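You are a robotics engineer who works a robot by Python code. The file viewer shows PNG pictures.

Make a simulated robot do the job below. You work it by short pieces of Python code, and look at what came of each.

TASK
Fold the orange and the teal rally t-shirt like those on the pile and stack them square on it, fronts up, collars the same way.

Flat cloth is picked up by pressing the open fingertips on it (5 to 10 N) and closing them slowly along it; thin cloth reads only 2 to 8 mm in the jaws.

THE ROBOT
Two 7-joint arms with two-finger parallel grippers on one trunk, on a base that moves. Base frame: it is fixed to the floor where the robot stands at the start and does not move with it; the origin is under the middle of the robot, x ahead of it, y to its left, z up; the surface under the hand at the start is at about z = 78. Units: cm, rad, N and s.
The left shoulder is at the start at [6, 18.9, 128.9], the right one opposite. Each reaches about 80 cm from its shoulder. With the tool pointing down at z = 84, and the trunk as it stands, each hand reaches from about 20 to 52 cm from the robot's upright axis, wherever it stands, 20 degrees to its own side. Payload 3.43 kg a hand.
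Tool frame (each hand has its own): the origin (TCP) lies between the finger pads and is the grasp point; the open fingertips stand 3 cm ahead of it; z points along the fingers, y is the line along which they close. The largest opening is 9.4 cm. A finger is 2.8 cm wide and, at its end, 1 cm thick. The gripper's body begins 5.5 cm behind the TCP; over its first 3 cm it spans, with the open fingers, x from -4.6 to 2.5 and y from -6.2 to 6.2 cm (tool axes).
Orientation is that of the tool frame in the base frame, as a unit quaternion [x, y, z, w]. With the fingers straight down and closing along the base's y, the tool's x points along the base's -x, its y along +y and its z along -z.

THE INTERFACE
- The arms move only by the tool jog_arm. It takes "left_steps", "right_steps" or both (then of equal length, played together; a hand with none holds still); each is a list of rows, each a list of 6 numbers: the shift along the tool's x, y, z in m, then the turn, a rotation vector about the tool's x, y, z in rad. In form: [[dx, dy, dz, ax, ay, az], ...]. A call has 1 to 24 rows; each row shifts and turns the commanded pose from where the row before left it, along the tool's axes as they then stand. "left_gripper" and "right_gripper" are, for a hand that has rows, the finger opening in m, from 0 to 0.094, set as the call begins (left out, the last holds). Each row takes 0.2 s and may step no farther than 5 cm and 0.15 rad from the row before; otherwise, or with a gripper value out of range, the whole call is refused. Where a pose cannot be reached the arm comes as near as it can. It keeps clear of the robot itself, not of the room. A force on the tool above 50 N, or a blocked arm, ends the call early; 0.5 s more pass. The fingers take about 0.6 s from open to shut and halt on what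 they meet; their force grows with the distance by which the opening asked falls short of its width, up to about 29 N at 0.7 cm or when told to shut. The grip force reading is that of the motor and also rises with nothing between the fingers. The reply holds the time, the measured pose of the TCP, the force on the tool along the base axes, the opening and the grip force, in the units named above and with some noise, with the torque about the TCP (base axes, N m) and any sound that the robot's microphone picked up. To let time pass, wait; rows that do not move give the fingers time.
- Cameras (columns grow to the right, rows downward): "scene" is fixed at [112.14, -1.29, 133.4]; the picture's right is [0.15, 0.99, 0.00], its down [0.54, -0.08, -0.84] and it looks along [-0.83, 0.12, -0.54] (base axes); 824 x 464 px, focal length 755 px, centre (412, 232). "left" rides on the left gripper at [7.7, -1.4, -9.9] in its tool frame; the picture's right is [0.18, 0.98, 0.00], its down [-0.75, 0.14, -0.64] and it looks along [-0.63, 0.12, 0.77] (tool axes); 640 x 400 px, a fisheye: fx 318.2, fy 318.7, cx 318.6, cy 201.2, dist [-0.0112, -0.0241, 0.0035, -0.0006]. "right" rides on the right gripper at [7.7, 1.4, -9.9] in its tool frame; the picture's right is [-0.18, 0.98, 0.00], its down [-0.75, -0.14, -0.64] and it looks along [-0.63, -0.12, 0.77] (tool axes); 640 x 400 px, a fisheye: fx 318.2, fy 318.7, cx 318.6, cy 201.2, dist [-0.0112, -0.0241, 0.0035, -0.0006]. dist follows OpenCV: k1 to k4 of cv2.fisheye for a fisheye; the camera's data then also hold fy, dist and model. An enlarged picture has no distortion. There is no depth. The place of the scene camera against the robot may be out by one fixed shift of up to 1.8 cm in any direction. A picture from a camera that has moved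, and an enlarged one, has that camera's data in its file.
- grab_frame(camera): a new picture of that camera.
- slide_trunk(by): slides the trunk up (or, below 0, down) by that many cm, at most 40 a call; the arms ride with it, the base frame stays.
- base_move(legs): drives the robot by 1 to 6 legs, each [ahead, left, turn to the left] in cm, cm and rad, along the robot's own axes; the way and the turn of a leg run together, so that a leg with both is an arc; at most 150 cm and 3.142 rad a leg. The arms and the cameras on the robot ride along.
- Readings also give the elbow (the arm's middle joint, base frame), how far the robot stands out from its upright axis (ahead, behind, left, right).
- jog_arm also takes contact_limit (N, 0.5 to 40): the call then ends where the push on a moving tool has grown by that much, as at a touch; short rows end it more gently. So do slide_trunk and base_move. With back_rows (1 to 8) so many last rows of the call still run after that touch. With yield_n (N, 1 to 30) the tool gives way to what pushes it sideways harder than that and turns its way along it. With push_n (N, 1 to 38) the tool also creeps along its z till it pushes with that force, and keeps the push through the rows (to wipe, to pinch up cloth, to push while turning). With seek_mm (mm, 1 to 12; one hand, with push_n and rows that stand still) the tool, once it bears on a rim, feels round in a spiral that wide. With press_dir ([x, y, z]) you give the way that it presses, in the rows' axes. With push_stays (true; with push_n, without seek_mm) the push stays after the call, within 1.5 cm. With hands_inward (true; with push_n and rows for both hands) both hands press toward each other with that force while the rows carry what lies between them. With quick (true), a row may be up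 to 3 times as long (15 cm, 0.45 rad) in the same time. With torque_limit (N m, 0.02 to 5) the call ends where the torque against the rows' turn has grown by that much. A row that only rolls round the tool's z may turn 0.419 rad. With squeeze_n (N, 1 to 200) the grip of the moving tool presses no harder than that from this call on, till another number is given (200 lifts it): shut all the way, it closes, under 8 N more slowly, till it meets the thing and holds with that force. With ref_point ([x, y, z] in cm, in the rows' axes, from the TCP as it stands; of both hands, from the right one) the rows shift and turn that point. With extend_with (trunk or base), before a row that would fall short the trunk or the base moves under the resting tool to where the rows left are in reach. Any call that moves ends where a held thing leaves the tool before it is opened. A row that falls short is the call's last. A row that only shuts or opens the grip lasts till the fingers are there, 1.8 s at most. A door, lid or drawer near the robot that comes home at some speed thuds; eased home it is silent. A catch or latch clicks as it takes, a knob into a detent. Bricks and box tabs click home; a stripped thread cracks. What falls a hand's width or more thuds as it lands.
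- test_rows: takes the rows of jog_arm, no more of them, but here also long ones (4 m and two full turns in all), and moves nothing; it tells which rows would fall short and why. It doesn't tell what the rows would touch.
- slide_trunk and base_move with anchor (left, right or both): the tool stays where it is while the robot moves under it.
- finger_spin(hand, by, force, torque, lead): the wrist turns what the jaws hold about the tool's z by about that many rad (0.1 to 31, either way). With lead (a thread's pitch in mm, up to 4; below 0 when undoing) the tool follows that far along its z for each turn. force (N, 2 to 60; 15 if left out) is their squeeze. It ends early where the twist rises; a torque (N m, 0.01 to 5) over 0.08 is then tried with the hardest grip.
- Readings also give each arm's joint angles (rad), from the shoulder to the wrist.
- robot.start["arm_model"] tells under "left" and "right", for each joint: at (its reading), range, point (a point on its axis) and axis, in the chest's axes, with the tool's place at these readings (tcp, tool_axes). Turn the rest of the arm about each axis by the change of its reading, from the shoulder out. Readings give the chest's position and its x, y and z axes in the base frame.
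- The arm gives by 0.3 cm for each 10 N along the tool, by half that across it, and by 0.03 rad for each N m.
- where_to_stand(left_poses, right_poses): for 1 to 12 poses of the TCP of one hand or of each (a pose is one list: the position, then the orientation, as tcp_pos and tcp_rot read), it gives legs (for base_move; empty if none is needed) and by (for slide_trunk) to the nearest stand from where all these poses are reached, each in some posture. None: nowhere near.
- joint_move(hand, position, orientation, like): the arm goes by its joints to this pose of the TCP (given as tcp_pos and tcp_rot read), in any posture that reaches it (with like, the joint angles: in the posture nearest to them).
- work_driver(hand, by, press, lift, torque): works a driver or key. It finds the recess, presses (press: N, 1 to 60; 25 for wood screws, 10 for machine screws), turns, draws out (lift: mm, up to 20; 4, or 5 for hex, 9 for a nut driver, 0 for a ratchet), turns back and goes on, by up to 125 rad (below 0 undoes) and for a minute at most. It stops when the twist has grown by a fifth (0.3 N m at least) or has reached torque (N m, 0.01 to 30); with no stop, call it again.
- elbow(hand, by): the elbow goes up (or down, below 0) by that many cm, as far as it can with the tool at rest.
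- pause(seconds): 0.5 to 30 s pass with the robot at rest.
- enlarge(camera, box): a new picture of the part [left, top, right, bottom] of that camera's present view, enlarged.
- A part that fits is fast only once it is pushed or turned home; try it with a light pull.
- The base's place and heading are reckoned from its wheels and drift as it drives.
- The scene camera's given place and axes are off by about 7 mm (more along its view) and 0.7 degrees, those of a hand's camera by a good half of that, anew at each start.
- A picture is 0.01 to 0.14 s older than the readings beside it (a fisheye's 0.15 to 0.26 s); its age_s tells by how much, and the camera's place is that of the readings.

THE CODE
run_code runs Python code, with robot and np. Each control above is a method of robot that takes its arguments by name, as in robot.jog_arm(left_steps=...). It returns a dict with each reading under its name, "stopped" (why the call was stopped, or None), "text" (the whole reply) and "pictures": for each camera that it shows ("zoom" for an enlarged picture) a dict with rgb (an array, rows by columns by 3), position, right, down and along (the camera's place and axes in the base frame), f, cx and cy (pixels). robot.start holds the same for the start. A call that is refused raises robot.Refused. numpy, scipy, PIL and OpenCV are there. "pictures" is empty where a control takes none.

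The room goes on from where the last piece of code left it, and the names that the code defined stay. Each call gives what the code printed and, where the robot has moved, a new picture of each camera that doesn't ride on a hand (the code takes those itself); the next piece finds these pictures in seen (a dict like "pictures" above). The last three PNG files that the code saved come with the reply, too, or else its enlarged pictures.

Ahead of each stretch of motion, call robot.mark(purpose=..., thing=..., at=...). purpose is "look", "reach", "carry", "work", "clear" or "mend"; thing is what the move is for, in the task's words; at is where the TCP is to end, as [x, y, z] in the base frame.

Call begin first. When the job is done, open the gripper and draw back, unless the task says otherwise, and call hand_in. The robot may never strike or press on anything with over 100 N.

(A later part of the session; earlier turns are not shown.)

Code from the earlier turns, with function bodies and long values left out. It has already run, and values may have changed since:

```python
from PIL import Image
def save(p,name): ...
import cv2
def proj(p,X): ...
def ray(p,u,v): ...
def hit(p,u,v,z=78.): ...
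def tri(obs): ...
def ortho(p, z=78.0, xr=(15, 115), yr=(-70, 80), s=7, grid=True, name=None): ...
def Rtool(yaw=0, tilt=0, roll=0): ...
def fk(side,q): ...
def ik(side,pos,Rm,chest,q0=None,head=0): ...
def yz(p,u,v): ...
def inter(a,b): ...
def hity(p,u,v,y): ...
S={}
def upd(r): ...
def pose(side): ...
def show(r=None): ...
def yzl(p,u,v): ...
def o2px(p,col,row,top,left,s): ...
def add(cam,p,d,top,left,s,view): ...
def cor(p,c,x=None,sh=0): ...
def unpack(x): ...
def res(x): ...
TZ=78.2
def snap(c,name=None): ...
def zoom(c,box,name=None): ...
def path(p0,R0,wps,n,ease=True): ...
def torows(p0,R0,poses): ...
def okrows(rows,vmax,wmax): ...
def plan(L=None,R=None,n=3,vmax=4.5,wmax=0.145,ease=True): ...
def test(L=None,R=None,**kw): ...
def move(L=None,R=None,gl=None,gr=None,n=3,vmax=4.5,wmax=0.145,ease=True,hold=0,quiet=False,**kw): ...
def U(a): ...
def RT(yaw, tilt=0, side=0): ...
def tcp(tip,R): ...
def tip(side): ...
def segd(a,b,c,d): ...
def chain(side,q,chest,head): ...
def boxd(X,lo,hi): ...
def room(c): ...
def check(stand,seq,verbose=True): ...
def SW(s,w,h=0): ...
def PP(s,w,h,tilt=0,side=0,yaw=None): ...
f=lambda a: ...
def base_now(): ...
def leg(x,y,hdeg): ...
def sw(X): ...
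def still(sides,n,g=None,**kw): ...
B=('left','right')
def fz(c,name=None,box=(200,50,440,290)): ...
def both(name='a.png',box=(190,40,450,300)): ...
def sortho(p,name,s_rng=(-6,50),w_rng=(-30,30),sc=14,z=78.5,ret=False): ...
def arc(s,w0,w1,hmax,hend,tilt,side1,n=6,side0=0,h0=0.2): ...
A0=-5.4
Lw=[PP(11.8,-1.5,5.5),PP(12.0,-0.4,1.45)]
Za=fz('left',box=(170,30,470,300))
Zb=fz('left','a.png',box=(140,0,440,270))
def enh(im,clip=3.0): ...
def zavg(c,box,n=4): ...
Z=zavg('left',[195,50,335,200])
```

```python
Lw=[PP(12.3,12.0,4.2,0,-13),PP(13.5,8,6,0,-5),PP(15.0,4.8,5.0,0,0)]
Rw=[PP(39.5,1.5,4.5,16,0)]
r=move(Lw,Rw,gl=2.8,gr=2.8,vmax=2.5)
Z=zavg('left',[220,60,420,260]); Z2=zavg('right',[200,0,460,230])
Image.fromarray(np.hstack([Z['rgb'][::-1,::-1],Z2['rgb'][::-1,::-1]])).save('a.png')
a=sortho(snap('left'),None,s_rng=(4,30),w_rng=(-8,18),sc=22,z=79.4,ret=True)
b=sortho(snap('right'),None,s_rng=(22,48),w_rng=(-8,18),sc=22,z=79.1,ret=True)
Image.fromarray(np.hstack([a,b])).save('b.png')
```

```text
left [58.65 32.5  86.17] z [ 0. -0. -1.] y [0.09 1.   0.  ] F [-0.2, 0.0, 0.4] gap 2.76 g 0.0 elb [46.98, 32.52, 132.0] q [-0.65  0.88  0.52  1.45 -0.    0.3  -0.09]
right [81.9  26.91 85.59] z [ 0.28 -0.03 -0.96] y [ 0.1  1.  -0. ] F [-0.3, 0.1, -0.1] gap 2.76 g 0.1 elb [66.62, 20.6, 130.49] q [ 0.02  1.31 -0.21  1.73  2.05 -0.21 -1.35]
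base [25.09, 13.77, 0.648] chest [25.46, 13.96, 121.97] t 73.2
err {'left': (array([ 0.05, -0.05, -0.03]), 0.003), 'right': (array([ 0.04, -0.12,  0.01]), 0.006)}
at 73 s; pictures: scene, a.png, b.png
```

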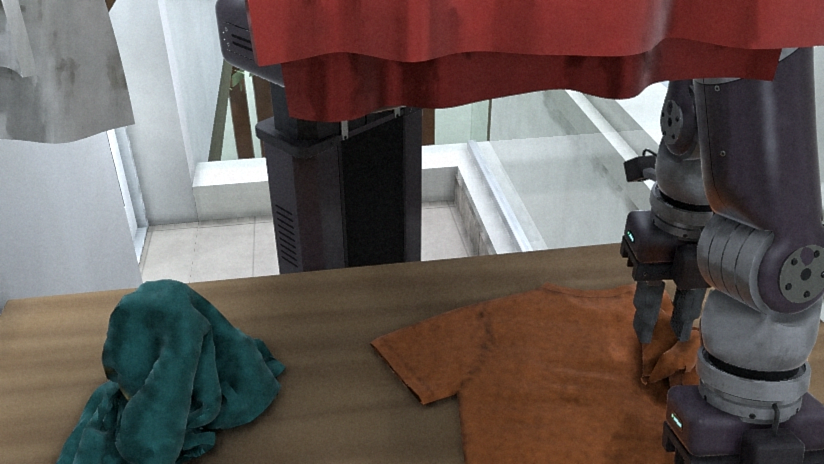

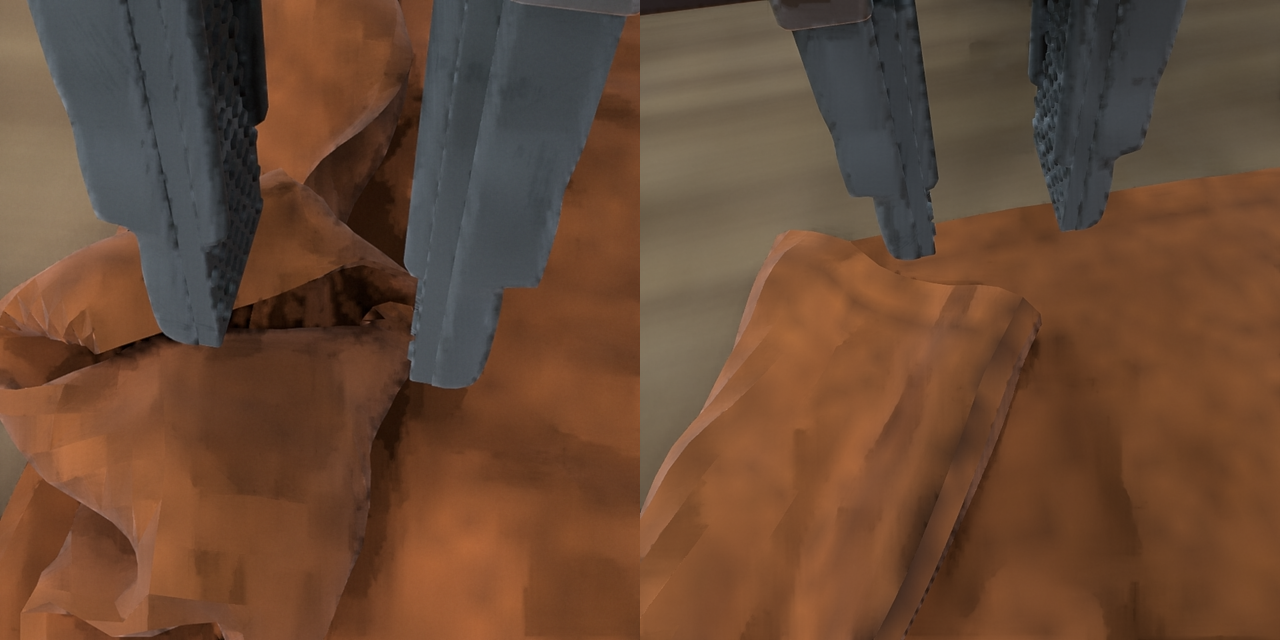

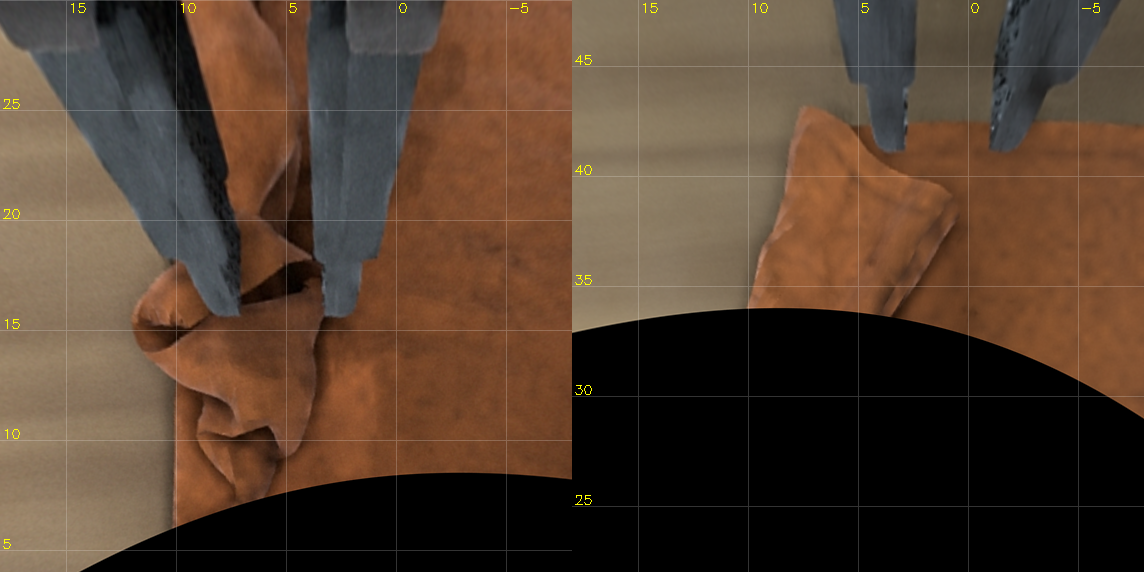

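```python
Zs=zavg('scene',[610,315,730,415]); Image.fromarray(cv2.resize(enh(Zs['rgb'],2.0),None,fx=1.6,fy=1.6,interpolation=cv2.INTER_CUBIC)).save('a.png')
Zl=zavg('left',[270,50,440,220]); Image.fromarray(cv2.resize(enh(Zl['rgb'][::-1,::-1],2.0),None,fx=1.5,fy=1.5,interpolation=cv2.INTER_CUBIC)).save('b.png')
```

```text
at 73 s; pictures: a.png, b.png
```

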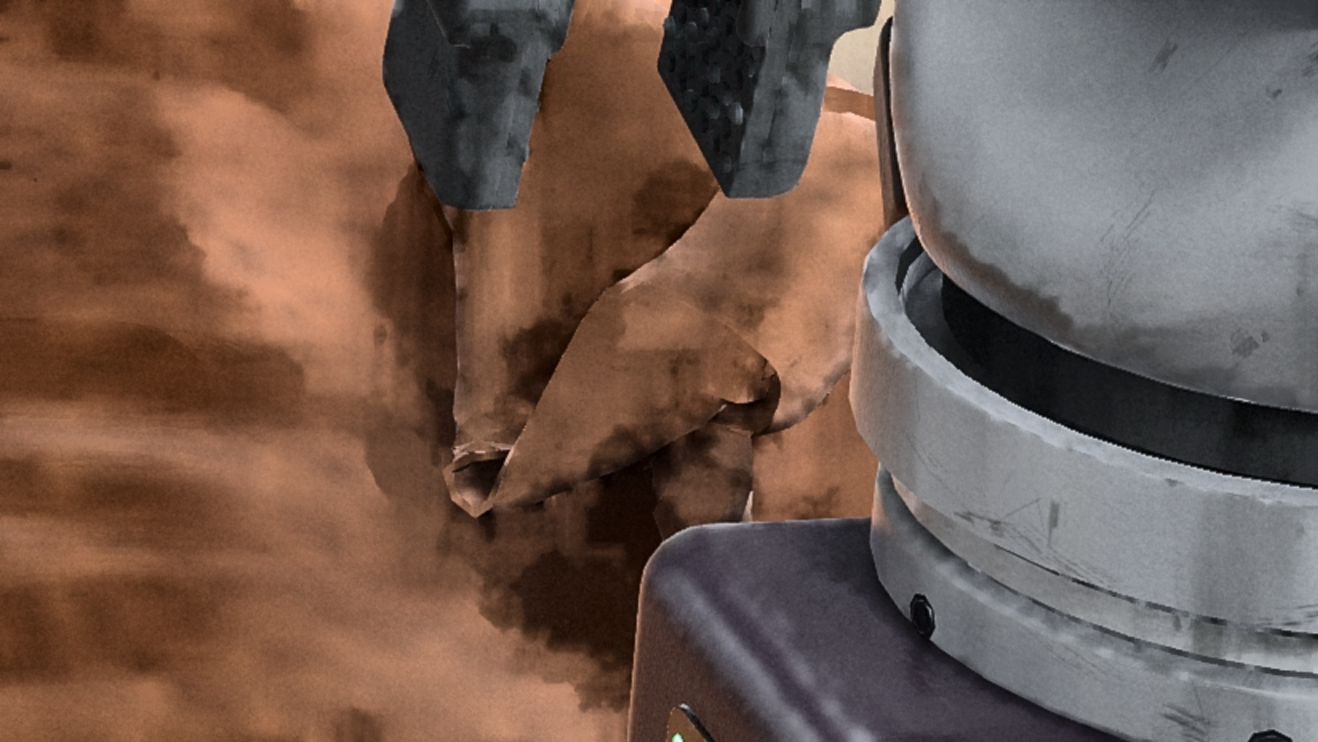

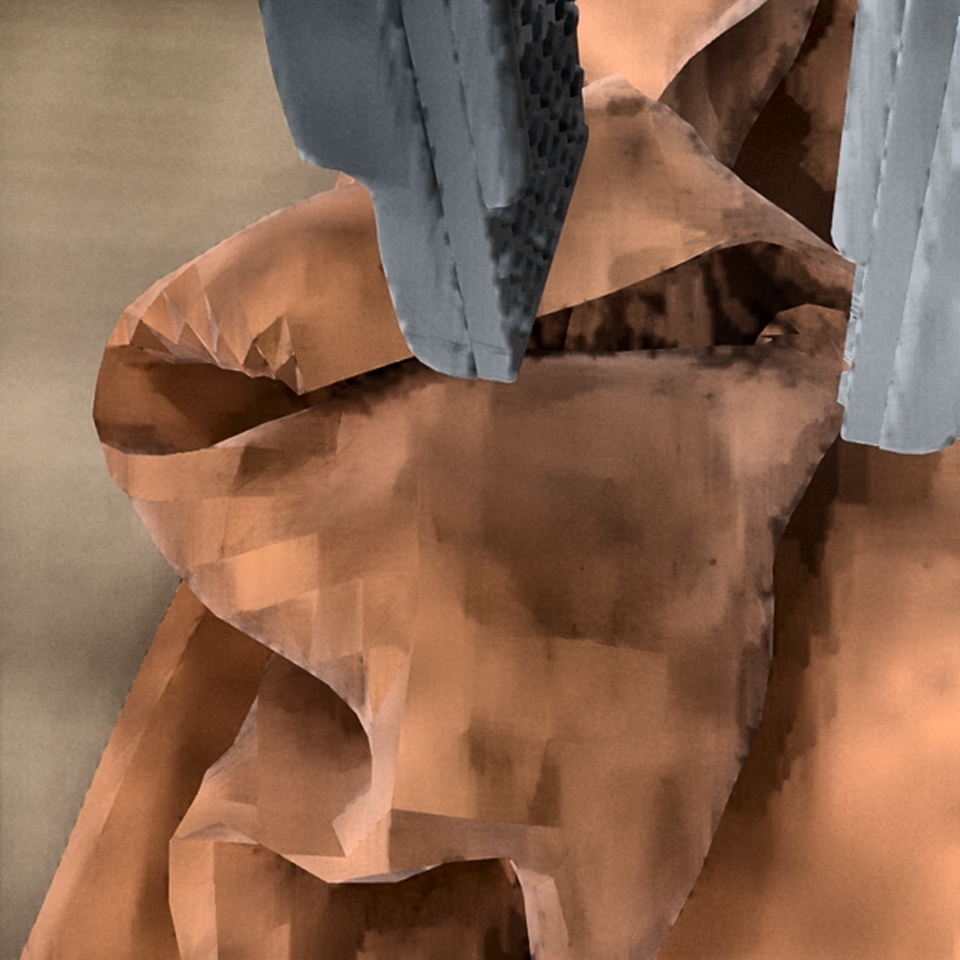

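```python
for a,b in [((468,452),(820,325)),((455,330),(778,540)),((455,420),(835,420))]:
    X,e=tri([(Zs,a[0]/1.6,a[1]/1.6),(Zl,639-b[0]/1.5,639-b[1]/1.5)]); print(sw(X),X[2].round(1),np.round(e,2))
print(sw(tip('left')),tip('left')[2])
```

```text
[16.8  3.3] 79.7 [0.43 0.43]
[14.2  3.7] 79.5 [0.14 0.14]
[15.9  3.2] 79.4 [0.18 0.18]
[15.1  4.8] 83.17000599929209
at 73 s; pictures: none, as the robot has not moved
```

```python
Lw=[PP(15.2,5.0,1.6)]; Rw=[PP(38.8,3.2,1.7,16,0)]
robot.mark(purpose='mend',thing='orange t-shirt, left sleeve tip and hem corner',at=list(Lw[-1][0]))
r=move(Lw,Rw,vmax=2,quiet=True)
r=still(B,5,push_n=2.5); print(tip('left'),S['left_ft_force'],tip('right'),S['right_ft_force'])
r=still(B,6,g=0,push_n=2.5,squeeze_n=7.5); show(r)
Zs=both('a.png',box=(170,30,470,300))
r=move([PP(14.3,3.8,5.0,yaw=A0-8)],[PP(40,3.2,3.2,16,0,yaw=A0+6)],vmax=1.5)
Zs=both('b.png',box=(150,0,490,300))
```

```text
[58.69599329 32.76972403 79.490006  ] [-0.1, 0.1, 0.6] [82.20333449 28.68089371 79.56627628] [-0.2, 0.2, 0.1]
left [58.75 32.74 82.08] z [ 0.  0. -1.] y [0.09 1.   0.  ] F [0.2, -0.4, 2.3] gap 0.47 g 8.8 elb [48.01, 32.69, 128.19] q [-0.65  1.    0.52  1.35 -0.    0.26 -0.09]
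right [81.59 28.75 81.89] z [ 0.27 -0.03 -0.96] y [ 0.09  1.   -0.  ] F [-0.6, 0.0, 1.5] gap 0.21 g 9.0 elb [66.49, 21.99, 126.69] q [-0.01  1.43 -0.2   1.59  2.12 -0.22 -1.4 ]
base [25.09, 13.77, 0.648] chest [25.42, 13.95, 121.97] t 79.9
left [57.81 31.68 86.17] z [ 0. -0. -1.] y [ 0.23  0.97 -0.  ] F [0.0, -0.1, 0.0] gap 0.47 g 9.3 elb [46.8, 31.91, 132.2] q [-0.67  0.86  0.53  1.47  0.    0.27 -0.21]
right [82.45 28.58 84.22] z [ 0.28  0.   -0.96] y [-0.02  1.   -0.  ] F [-0.2, 0.5, -0.2] gap 0.21 g 9.1 elb [66.71, 21.22, 128.94] q [ 0.01  1.36 -0.2   1.64  2.11 -0.2  -1.52]
base [25.09, 13.77, 0.648] chest [25.45, 13.96, 121.97] t 81.7
err {'left': (array([-0.  ,  0.06, -0.03]), 0.003), 'right': (array([-0.07, -0.01, -0.06]), 0.009)}
at 82 s; pictures: scene, a.png, b.png
```

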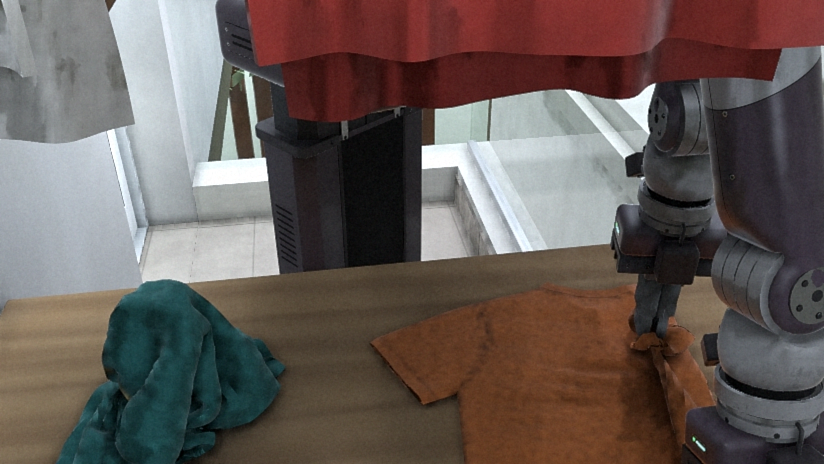

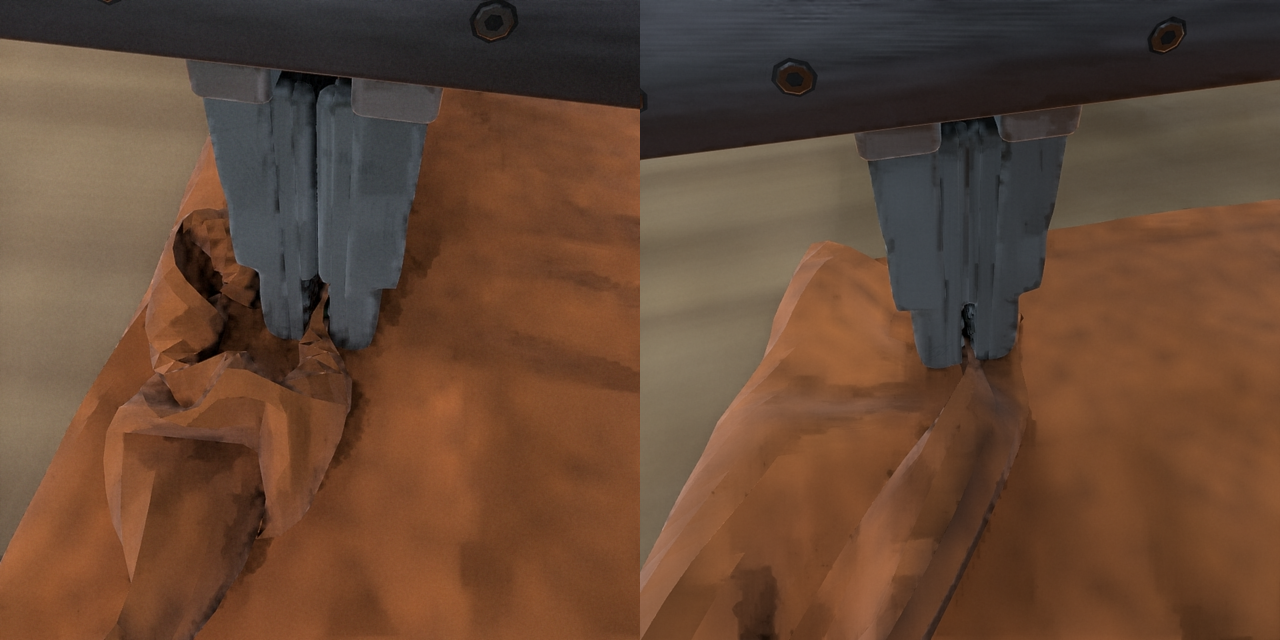

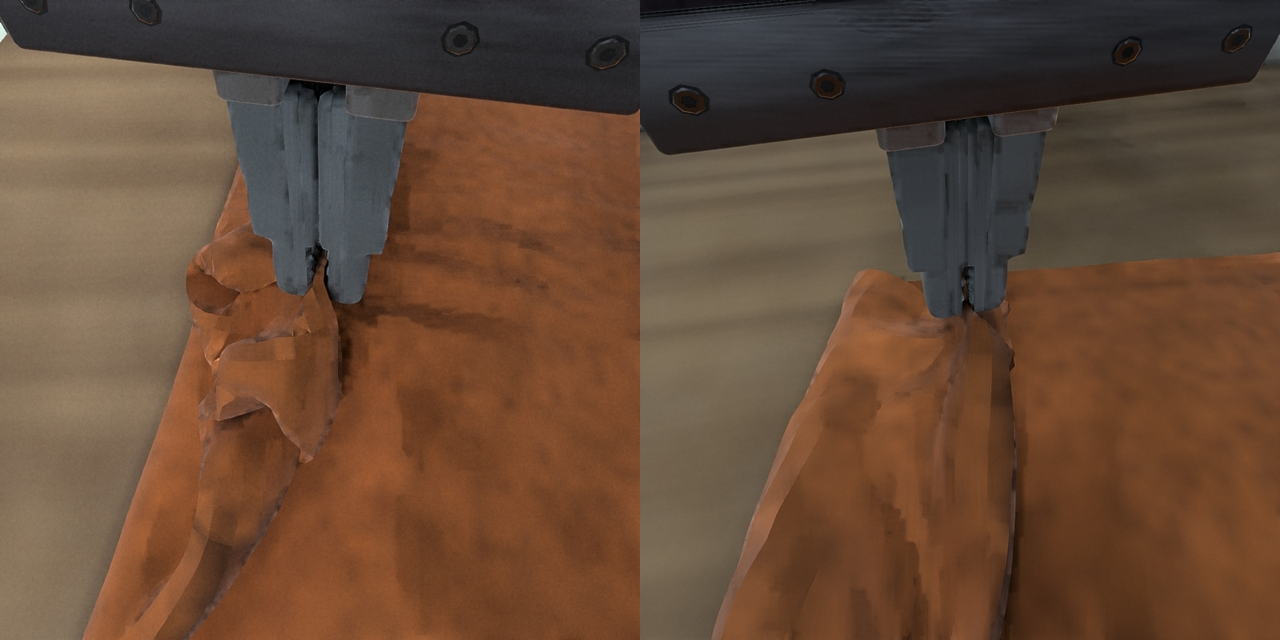

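```python
Lw=[PP(12.5,2.0,9.5,yaw=A0-18),PP(10.8,-2.0,7.8,0,0,yaw=A0-30),PP(10.3,-4.6,3.0,0,0,yaw=A0-35)]
Rw=[PP(41.8,3.0,3.4,16,0,yaw=A0+13),PP(42.6,2.6,1.9,16,0,yaw=A0+18)]
r=move(Lw,Rw,vmax=2,squeeze_n=200)
Image.fromarray(np.hstack([snap(c)['rgb'][::-1,::-1] for c in B])).save('a.png')
a=sortho(snap('left'),None,s_rng=(-2,24),w_rng=(-10,16),sc=22,z=79.1,ret=True)
b=sortho(snap('right'),None,s_rng=(22,48),w_rng=(-10,16),sc=22,z=79.1,ret=True)
Image.fromarray(np.hstack([a,b])).save('b.png')
```

```text
left [53.27 23.57 84.19] z [ 0.  0. -1.] y [0.65 0.76 0.  ] F [5.6, 0.8, -0.1] gap 0.36 g 29.6 elb [45.69, 25.42, 131.4] q [-0.91  0.84  0.61  1.53 -0.02  0.15 -0.43]
right [84.78 27.4  82.84] z [ 0.26  0.06 -0.96] y [-0.21  0.98  0.  ] F [-5.8, -0.8, 0.2] gap 0.18 g 29.3 elb [68.3, 19.39, 127.19] q [ 0.09  1.41 -0.2   1.57  2.4  -0.13 -2.06]
base [25.09, 13.77, 0.648] chest [25.46, 13.93, 121.98] t 84.4
err {'left': (array([ 0.23, -0.06, -0.01]), 0.003), 'right': (array([-0.29, -0.18, -0.14]), 0.007)}
at 84 s; pictures: scene, a.png, b.png
```

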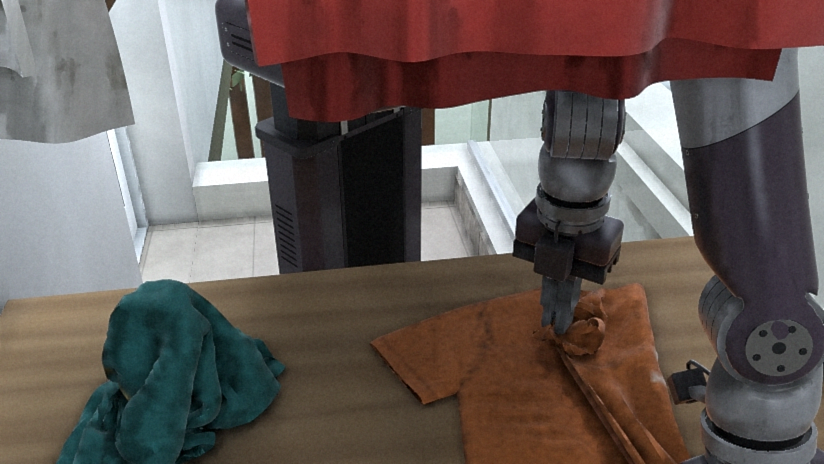

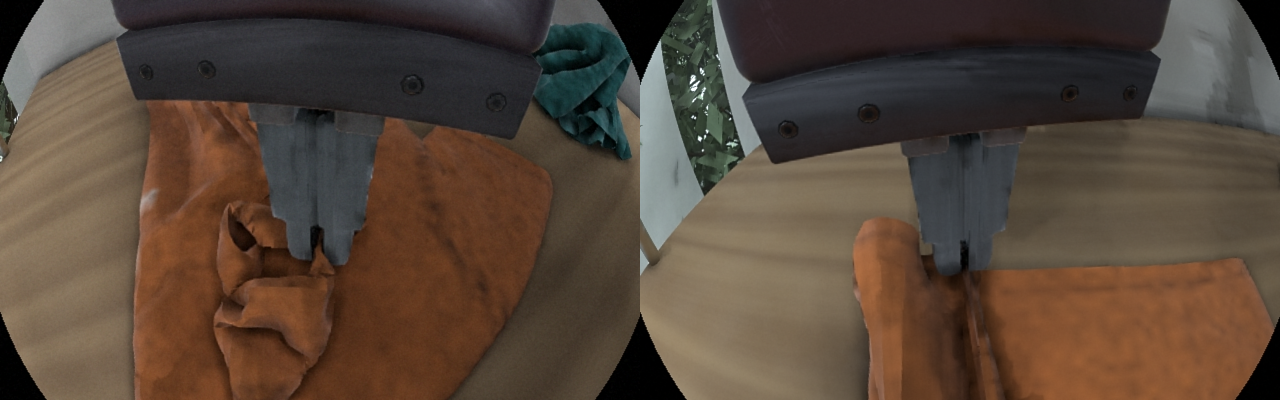

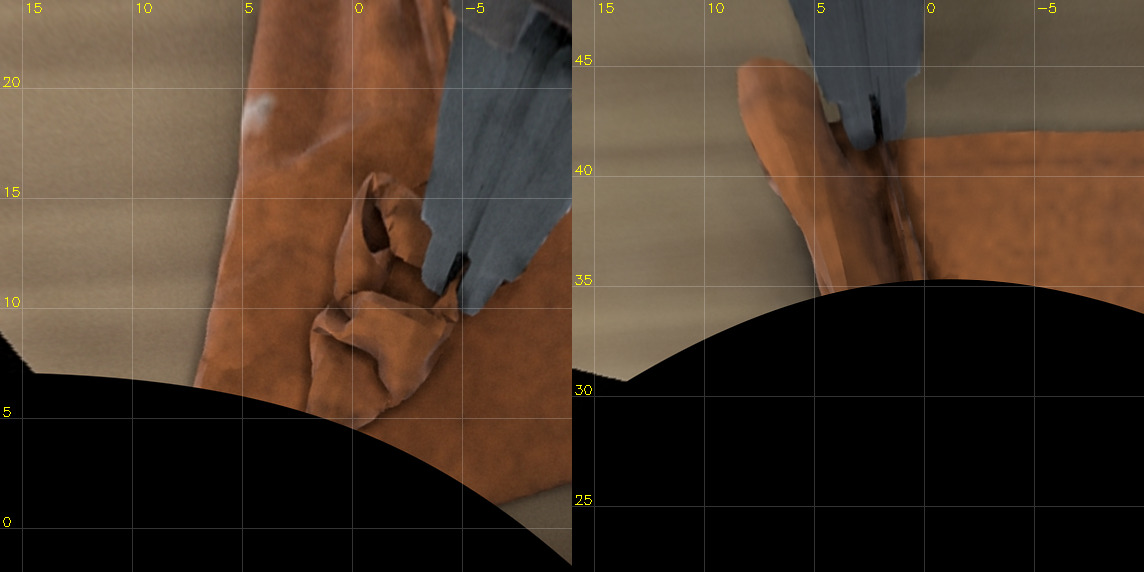

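```python
Lw=[PP(12.0,-2.0,8.0,yaw=A0-30),PP(12.6,4.0,12.5,yaw=A0-22),PP(12.6,9.5,13.6,yaw=A0-15)]
Rw=[PP(41.8,3.8,3.5,16,0,yaw=A0+12),PP(41.6,6.5,5.0,16,0,yaw=A0+6),PP(41.6,9.0,5.4,16,0,yaw=A0)]
r=move(Lw,Rw,vmax=2.5)
Image.fromarray(np.hstack([snap(c)['rgb'][::-1,::-1] for c in B])).save('a.png')
Zs=both('b.png',box=(130,0,480,200))
zoom('scene',[520,200,824,464],'c.png');
```

```text
left [56.55 37.58 94.71] z [-0.01  0.   -1.  ] y [ 0.36  0.93 -0.  ] F [1.0, -0.4, -0.5] gap 0.36 g 29.0 elb [43.1, 35.69, 139.49] q [-0.52  0.6   0.51  1.64 -0.    0.39 -0.49]
right [84.86 34.5  86.65] z [ 0.28 -0.03 -0.96] y [ 0.09  1.   -0.  ] F [-1.4, 0.3, 0.2] gap 0.18 g 28.6 elb [65.39, 23.19, 127.5] q [-0.06  1.44 -0.26  1.38  2.64 -0.44 -1.9 ]
base [25.09, 13.77, 0.648] chest [25.44, 14.02, 121.96] t 87.7
err {'left': (array([-0.11,  0.13, -0.09]), 0.01), 'right': (array([0.2 , 0.2 , 0.17]), 0.006)}
at 88 s; pictures: scene, a.png, b.png, c.png
```

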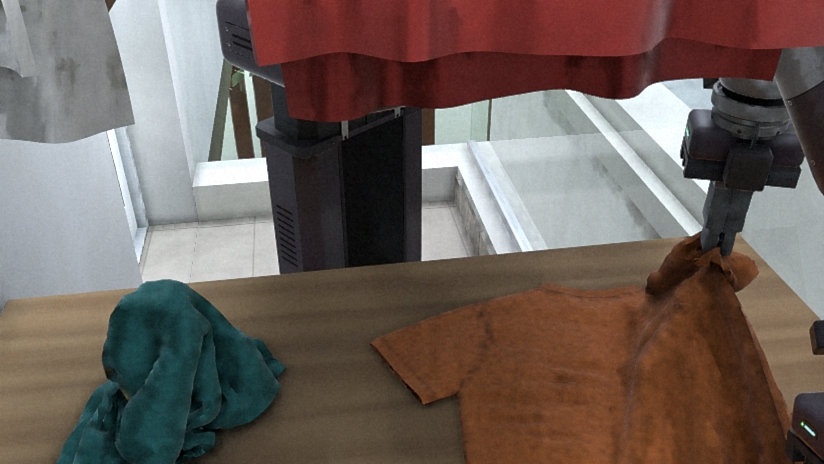

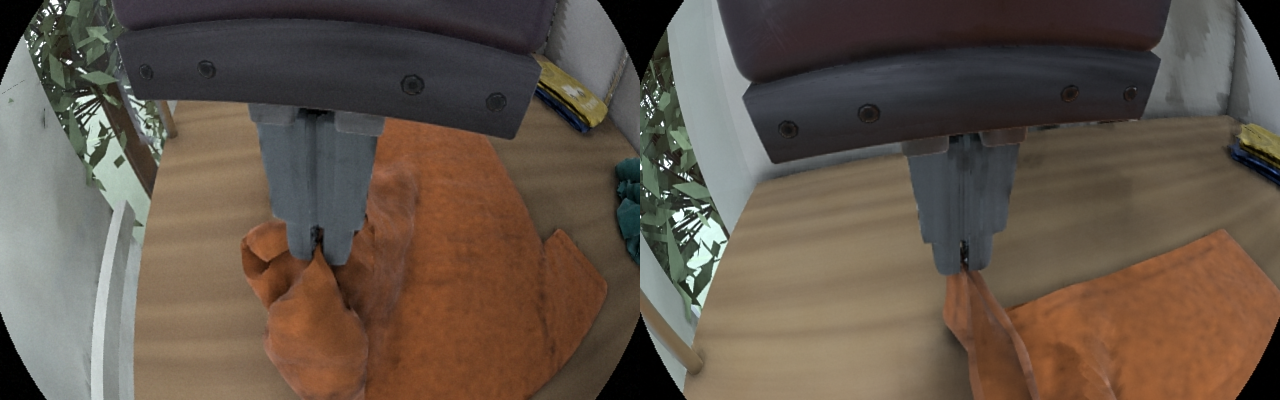

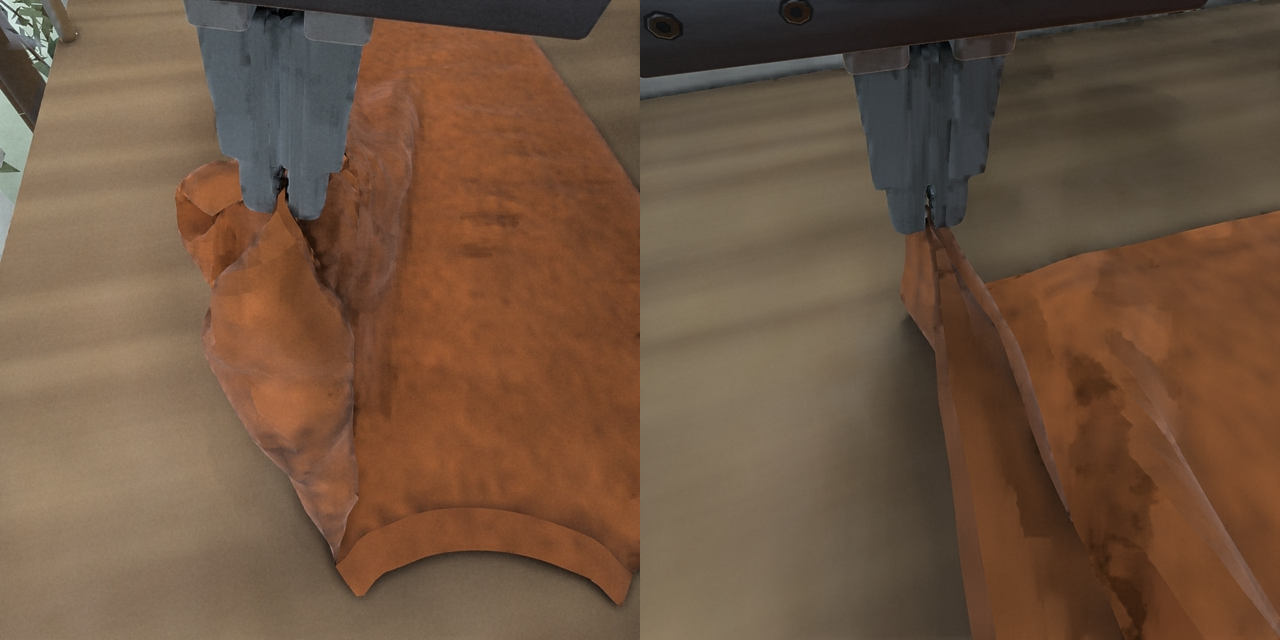

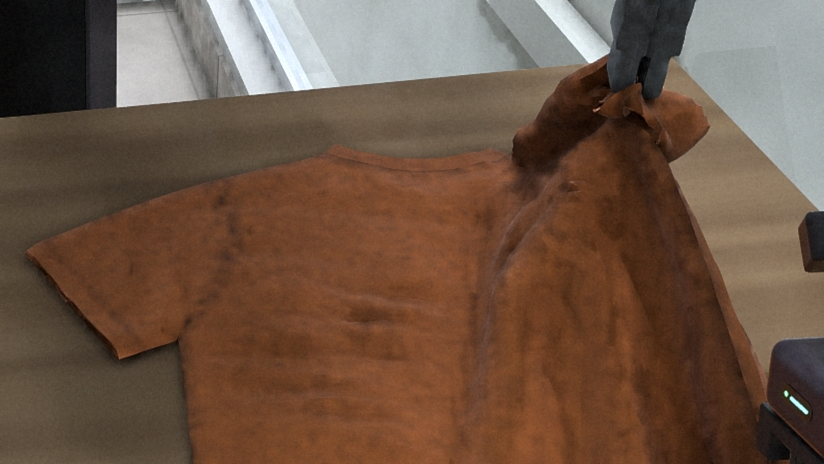

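```python
Lw=[PP(12.6,15.5,10.0,yaw=A0-15)]
Rw=[PP(41.6,11.5,3.8,16,0,yaw=A0)]
r=move(Lw,Rw,vmax=2.5,quiet=True); print(S['left_ft_force'],S['right_ft_force'])
Zs=zoom('scene',[520,200,824,464],'c.png')
Lw=[PP(12.6,9,11.0,yaw=A0-18),PP(12.5,1.5,8.6,yaw=A0-22),PP(12.4,-3.3,2.3,yaw=A0-25)]
Rw=[PP(41.6,8.6,4.6,16,0,yaw=A0),PP(41.6,5.2,3.9,16,0,yaw=A0+5),PP(41.7,3.2,1.9,16,0,yaw=A0+10)]
robot.mark(purpose='work',thing='orange t-shirt, fold the left side in',at=list(Lw[-1][0]))
r=move(Lw,Rw,vmax=2.5)
Image.fromarray(np.hstack([snap(c)['rgb'][::-1,::-1] for c in B])).save('a.png')
a=sortho(snap('left'),None,s_rng=(-2,30),w_rng=(-10,16),sc=20,z=79.0,ret=True)
b=sortho(snap('right'),None,s_rng=(16,48),w_rng=(-10,16),sc=20,z=79.0,ret=True)
Image.fromarray(np.hstack([a,b])).save('b.png')
```

```text
[0.6, -0.5, -0.2] [-0.9, 0.4, 0.3]
left [55.34 24.68 83.6 ] z [ 0. -0. -1.] y [0.5  0.87 0.  ] F [0.7, 0.2, 0.0] gap 0.36 g 29.3 elb [46.41, 26.51, 130.4] q [-0.86  0.89  0.58  1.46 -0.    0.2  -0.3 ]
right [84.16 28.3  82.9 ] z [ 0.27  0.02 -0.96] y [-0.08  1.   -0.  ] F [-0.9, 0.3, -0.1] gap 0.18 g 28.6 elb [67.59, 20.39, 127.1] q [ 0.05  1.4  -0.16  1.53  2.34 -0.19 -1.84]
base [25.09, 13.77, 0.648] chest [25.44, 13.96, 121.98] t 92.8
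err {'left': (array([ 0.09, -0.05,  0.1 ]), 0.008), 'right': (array([-0.05, -0.07, -0.08]), 0.007)}
at 93 s; pictures: scene, c.png, a.png, b.png
```

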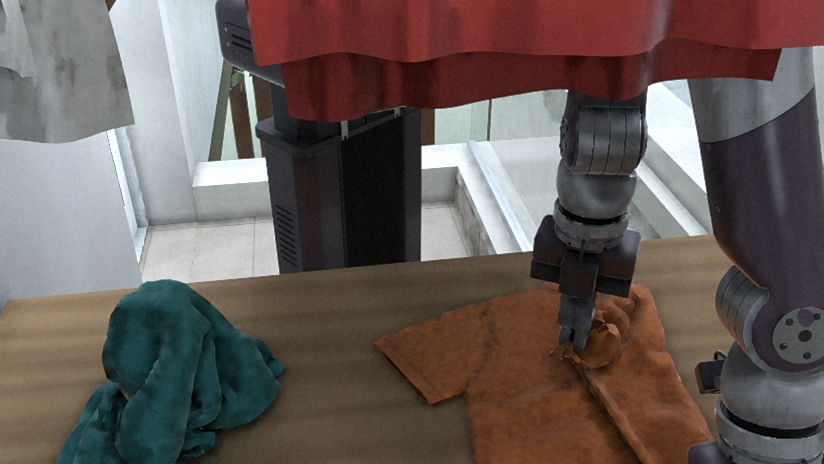

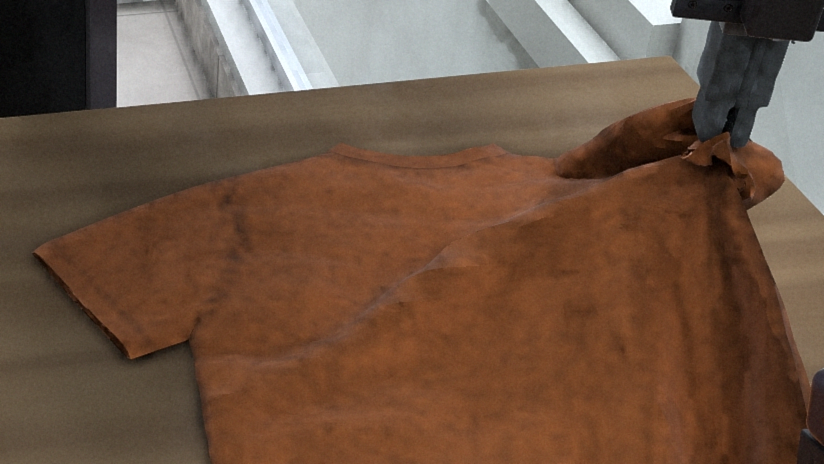

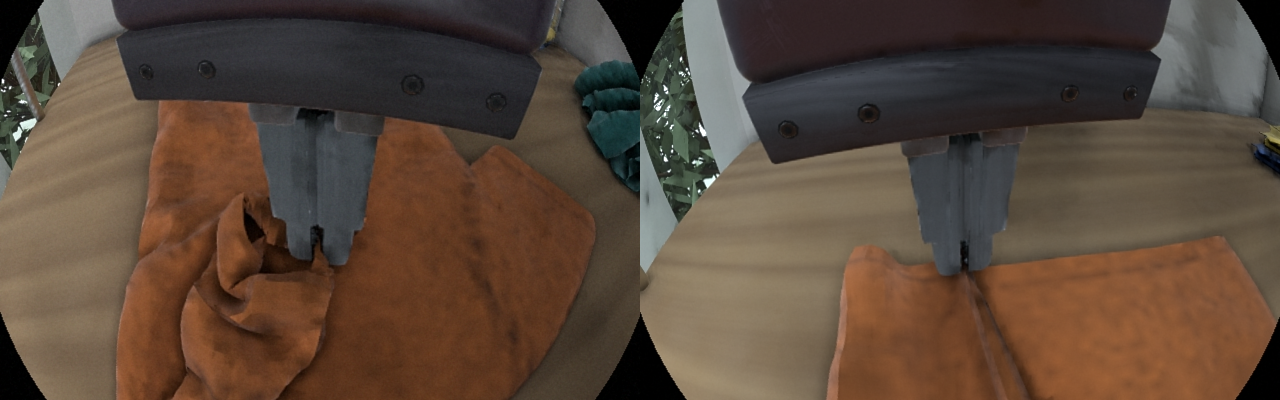

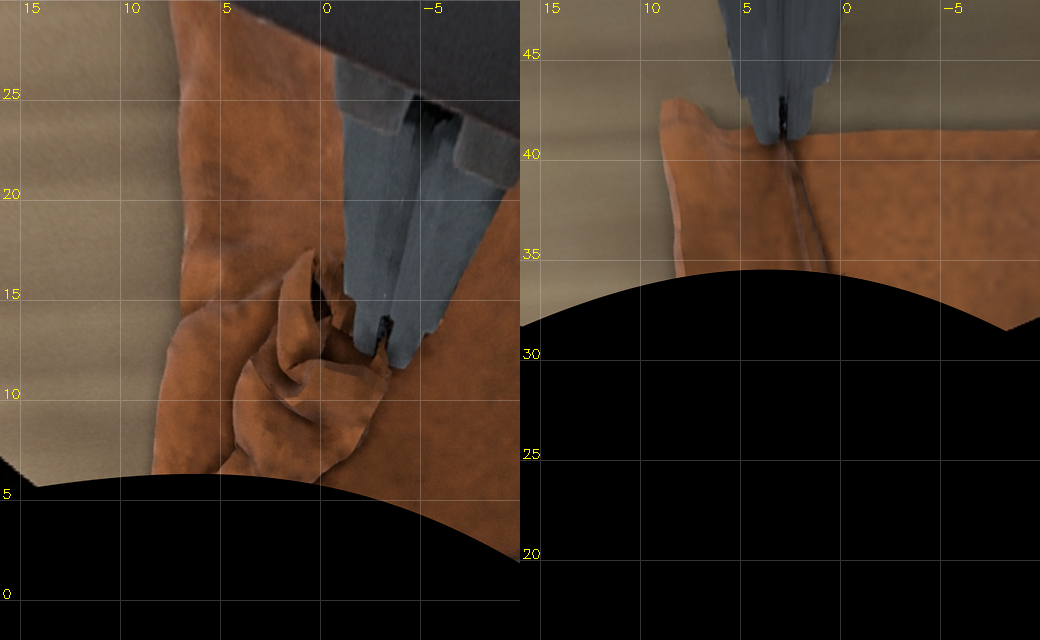

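```python
Lw=[PP(12.4,1,6.0,yaw=A0-22),PP(12.4,9,8.0,yaw=A0-15),PP(12.3,16,5.5,yaw=A0-8),PP(12.3,19.5,2.0,yaw=A0)]
Rw=[PP(41.6,5,3.5,16,0,yaw=A0+6),PP(41.5,8.5,4.6,16,0,yaw=A0+2),PP(41.4,11.5,4.0,16,0,yaw=A0),PP(41.3,13.0,3.0,16,0,yaw=A0)]
robot.mark(purpose='mend',thing='orange t-shirt, bunched left sleeve',at=list(Lw[-1][0]))
r=move(Lw,Rw,vmax=3)
Za=zavg('left',[150,0,480,260]); Zs=zoom('scene',[520,200,824,464],'c.png')
r=move([PP(12.0,19.0,4,yaw=A0),PP(10.5,18.5,8.0,yaw=A0)],None,gl=5,vmax=2.5)
Zb=zavg('left',[150,0,480,260])
Image.fromarray(np.hstack([Za['rgb'][::-1,::-1],Zb['rgb'][::-1,::-1]])).save('a.png')
sortho(snap('left'),'b.png',s_rng=(0,30),w_rng=(2,30),sc=22,z=79.0)
```

```text
left [57.37 47.48 83.17] z [-0.01 -0.   -1.  ] y [ 0.1  1.  -0. ] F [0.6, -0.7, 0.3] gap 0.34 g 29.2 elb [45.99, 43.1, 128.71] q [-0.28  1.    0.5   1.31 -0.    0.33 -0.46]
right [84.71 38.37 84.14] z [ 0.28 -0.02 -0.96] y [0.09 1.   0.  ] F [-0.7, 0.4, -0.1] gap 0.18 g 29.2 elb [64.4, 24.81, 123.03] q [-0.12  1.57 -0.25  1.13  2.72 -0.54 -1.94]
base [25.09, 13.77, 0.648] chest [25.44, 14.04, 121.98] t 95.9
err {'left': (array([ 0.07,  0.05, -0.03]), 0.009), 'right': (array([-0.03,  0.06,  0.06]), 0.007)}
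left [55.4 46.6 89.2] z [ 0. -0. -1.] y [ 0.1  1.  -0. ] F [0.0, -0.2, 0.2] gap 4.97 g 0.0 elb [43.91, 42.31, 134.8] q [-0.28  0.76  0.54  1.51  0.01  0.32 -0.47]
right [84.74 38.39 84.14] z [ 0.28 -0.02 -0.96] y [0.09 1.   0.  ] F [-0.3, 0.2, 0.1] gap 0.18 g 29.3 elb [64.4, 24.81, 123.03] q [-0.12  1.57 -0.25  1.13  2.72 -0.55 -1.94]
base [25.09, 13.77, 0.648] chest [25.44, 14.06, 121.97] t 97.2
err {'left': (array([-0.01, -0.01,  0.  ]), 0.006)}
at 97 s; pictures: scene, c.png, a.png, b.png
```

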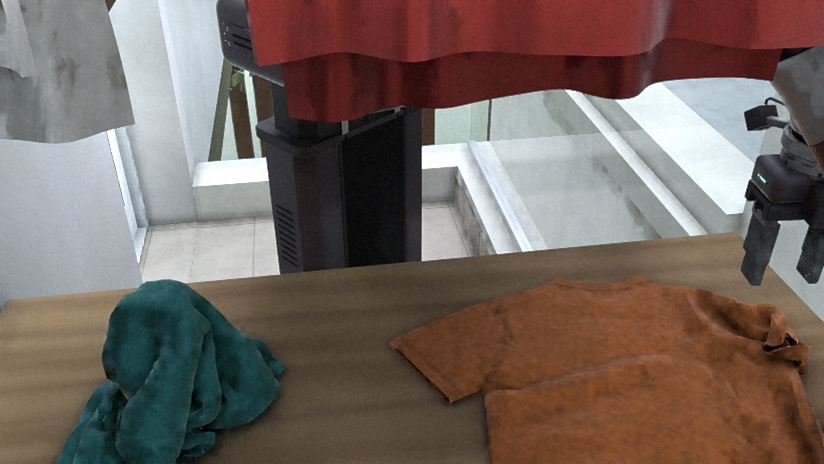

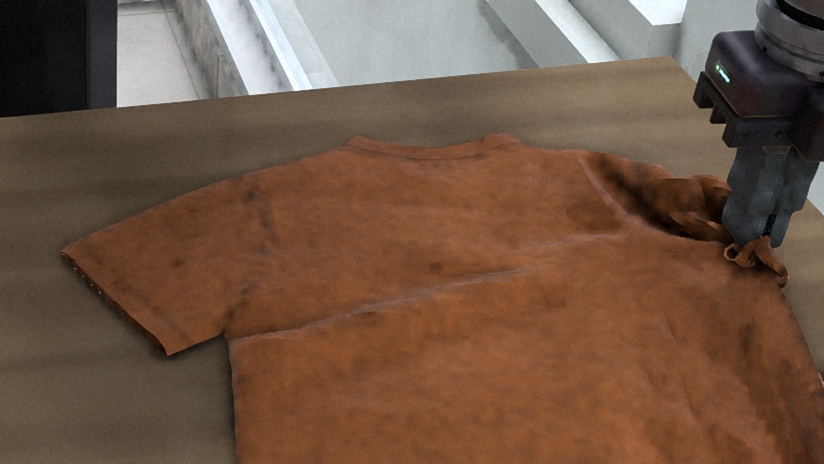

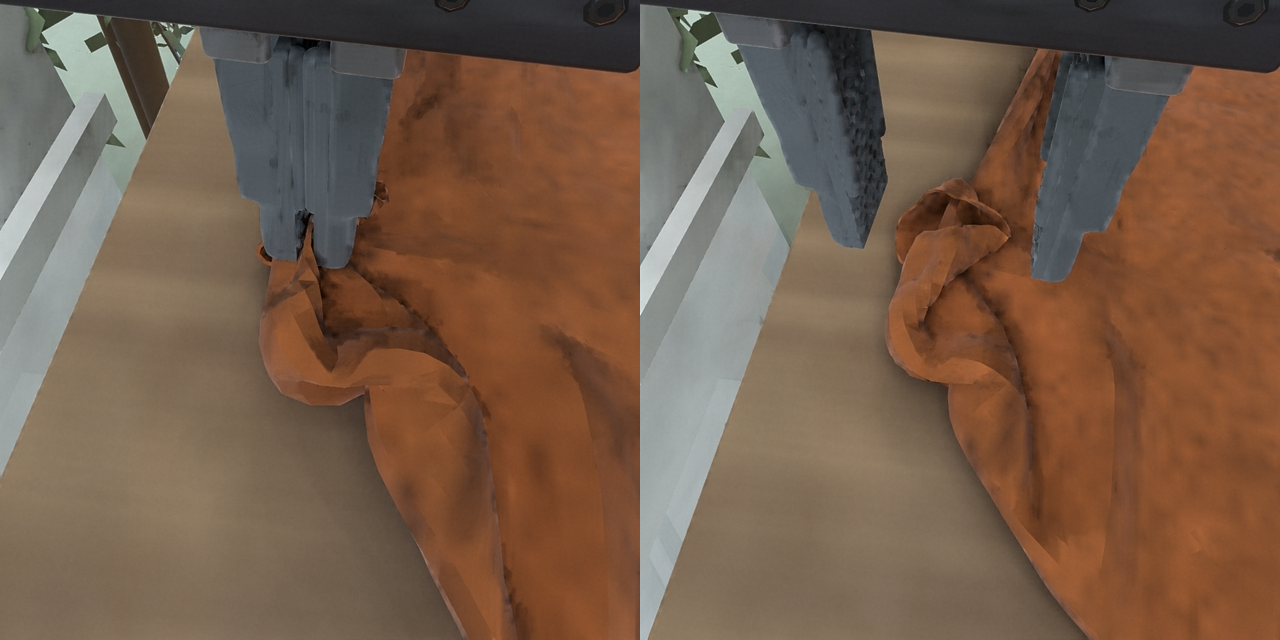

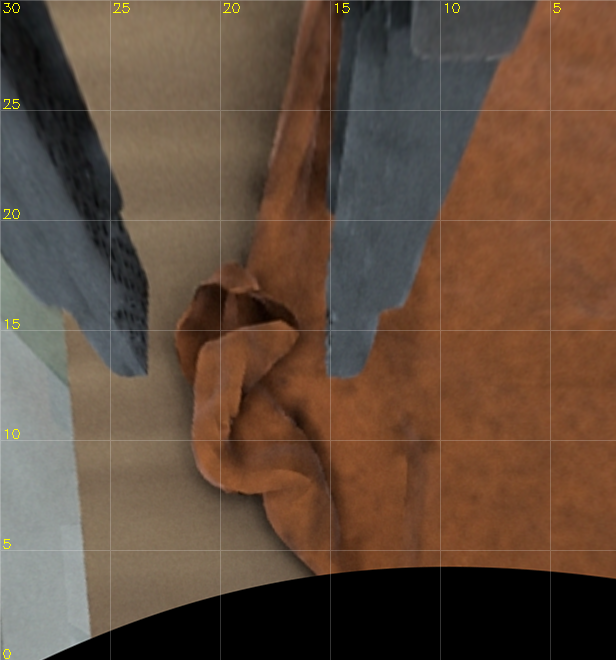

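```python
Zs=zavg('scene',[720,285,824,390]); Zl=zavg('left',[280,70,410,200])
Image.fromarray(np.hstack([Zl['rgb'][::-1,::-1],cv2.resize(Zs['rgb'],None,fx=640/464,fy=640/464)])).save('a.png')
```

```text
at 97 s; pictures: a.png
```

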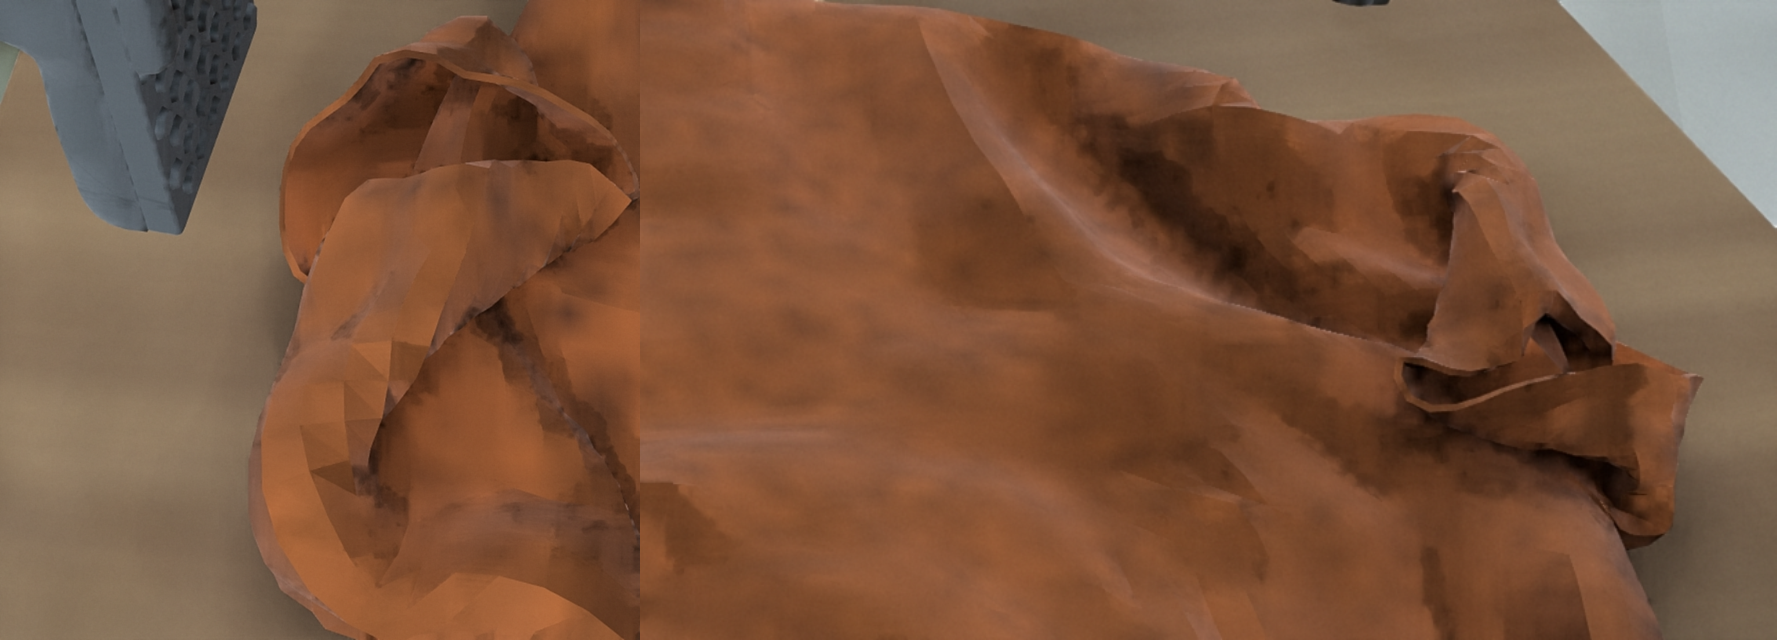

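```python
k=464/640
def T2(l,s):
    X,e=tri([(Zs,(s[0]-640)*k,s[1]*k),(Zl,639-l[0],639-l[1])]); print(l,s,sw(X),'h',(X[2]-TZ).round(1),np.round(e[0],2))
for l,s in [((632,195),(1405,365)),((345,200),(1612,345)),((345,200),(1550,297)),((470,165),(1550,297)),((470,165),(1520,355)),((370,400),(1480,160)),((285,180),(1700,378)),((400,60),(1700,378)),((400,60),(1640,365)),((305,280),(1615,345)),((480,20),(1660,535)),((270,470),(1490,135))]: T2(l,s)
```

```text
(632, 195) (1405, 365) [14.  16.4] h 2.3 0.15
(345, 200) (1612, 345) [13.3 20.6] h 1.9 0.23
(345, 200) (1550, 297) [12.7 20. ] h 2.5 0.63
(470, 165) (1550, 297) [13.5 18.8] h 3.2 0.06
(470, 165) (1520, 355) [13.9 18.7] h 2.3 0.35
(370, 400) (1480, 160) [ 9.8 19.4] h 3.2 0.1
(285, 180) (1700, 378) [13.8 21.8] h 1.5 0.07
(400, 60) (1700, 378) [15.4 20.4] h 3.0 0.07
(400, 60) (1640, 365) [15.1 20. ] h 3.1 0.35
(305, 280) (1615, 345) [12.4 21.1] h 1.0 0.08
(480, 20) (1660, 535) [17.5 19.3] h 1.4 0.14
(270, 470) (1490, 135) [ 8.7 20.4] h 2.9 0.24
at 97 s; pictures: none, as the robot has not moved
```

```python
Lw=[PP(11.8,19.0,5.0),PP(12.1,19.1,1.8)]
robot.mark(purpose='mend',thing='orange t-shirt, left sleeve tip',at=list(Lw[-1][0]))
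r=move(Lw,None,gl=4,vmax=2.5,quiet=True)
Za=fz('left',box=(170,30,470,300))
r=still(['left'],5,g=0,squeeze_n=7.5); print(S['left_finger_gap'])
r=move([PP(11.3,20.0,7),PP(10.6,19.0,12.0,0,8)],None,vmax=2.5,squeeze_n=200)
Zb=fz('left',box=(140,0,480,280))
Image.fromarray(np.hstack([Za['rgb'][::-1,::-1],Zb['rgb'][::-1,::-1]])).save('a.png')
Zs=zoom('scene',[520,200,824,464],'c.png')
```

```text
0.44
left [55.54 46.75 93.14] z [ 0.02  0.13 -0.99] y [0.09 0.99 0.13] F [1.9, -0.7, -0.8] gap 0.36 g 29.8 elb [42.5, 40.01, 138.02] q [-0.35  0.61  0.6   1.57 -0.38  0.34 -0.04]
right [84.7  38.38 84.17] z [ 0.28 -0.02 -0.96] y [0.09 1.   0.  ] F [-1.9, 0.7, 0.8] gap 0.18 g 29.7 elb [64.4, 24.81, 123.03] q [-0.12  1.57 -0.25  1.13  2.72 -0.55 -1.94]
base [25.09, 13.77, 0.648] chest [25.42, 14.03, 121.97] t 103.4
err {'left': (array([ 0.02,  0.07, -0.03]), 0.007)}
at 103 s; pictures: scene, a.png, c.png
```

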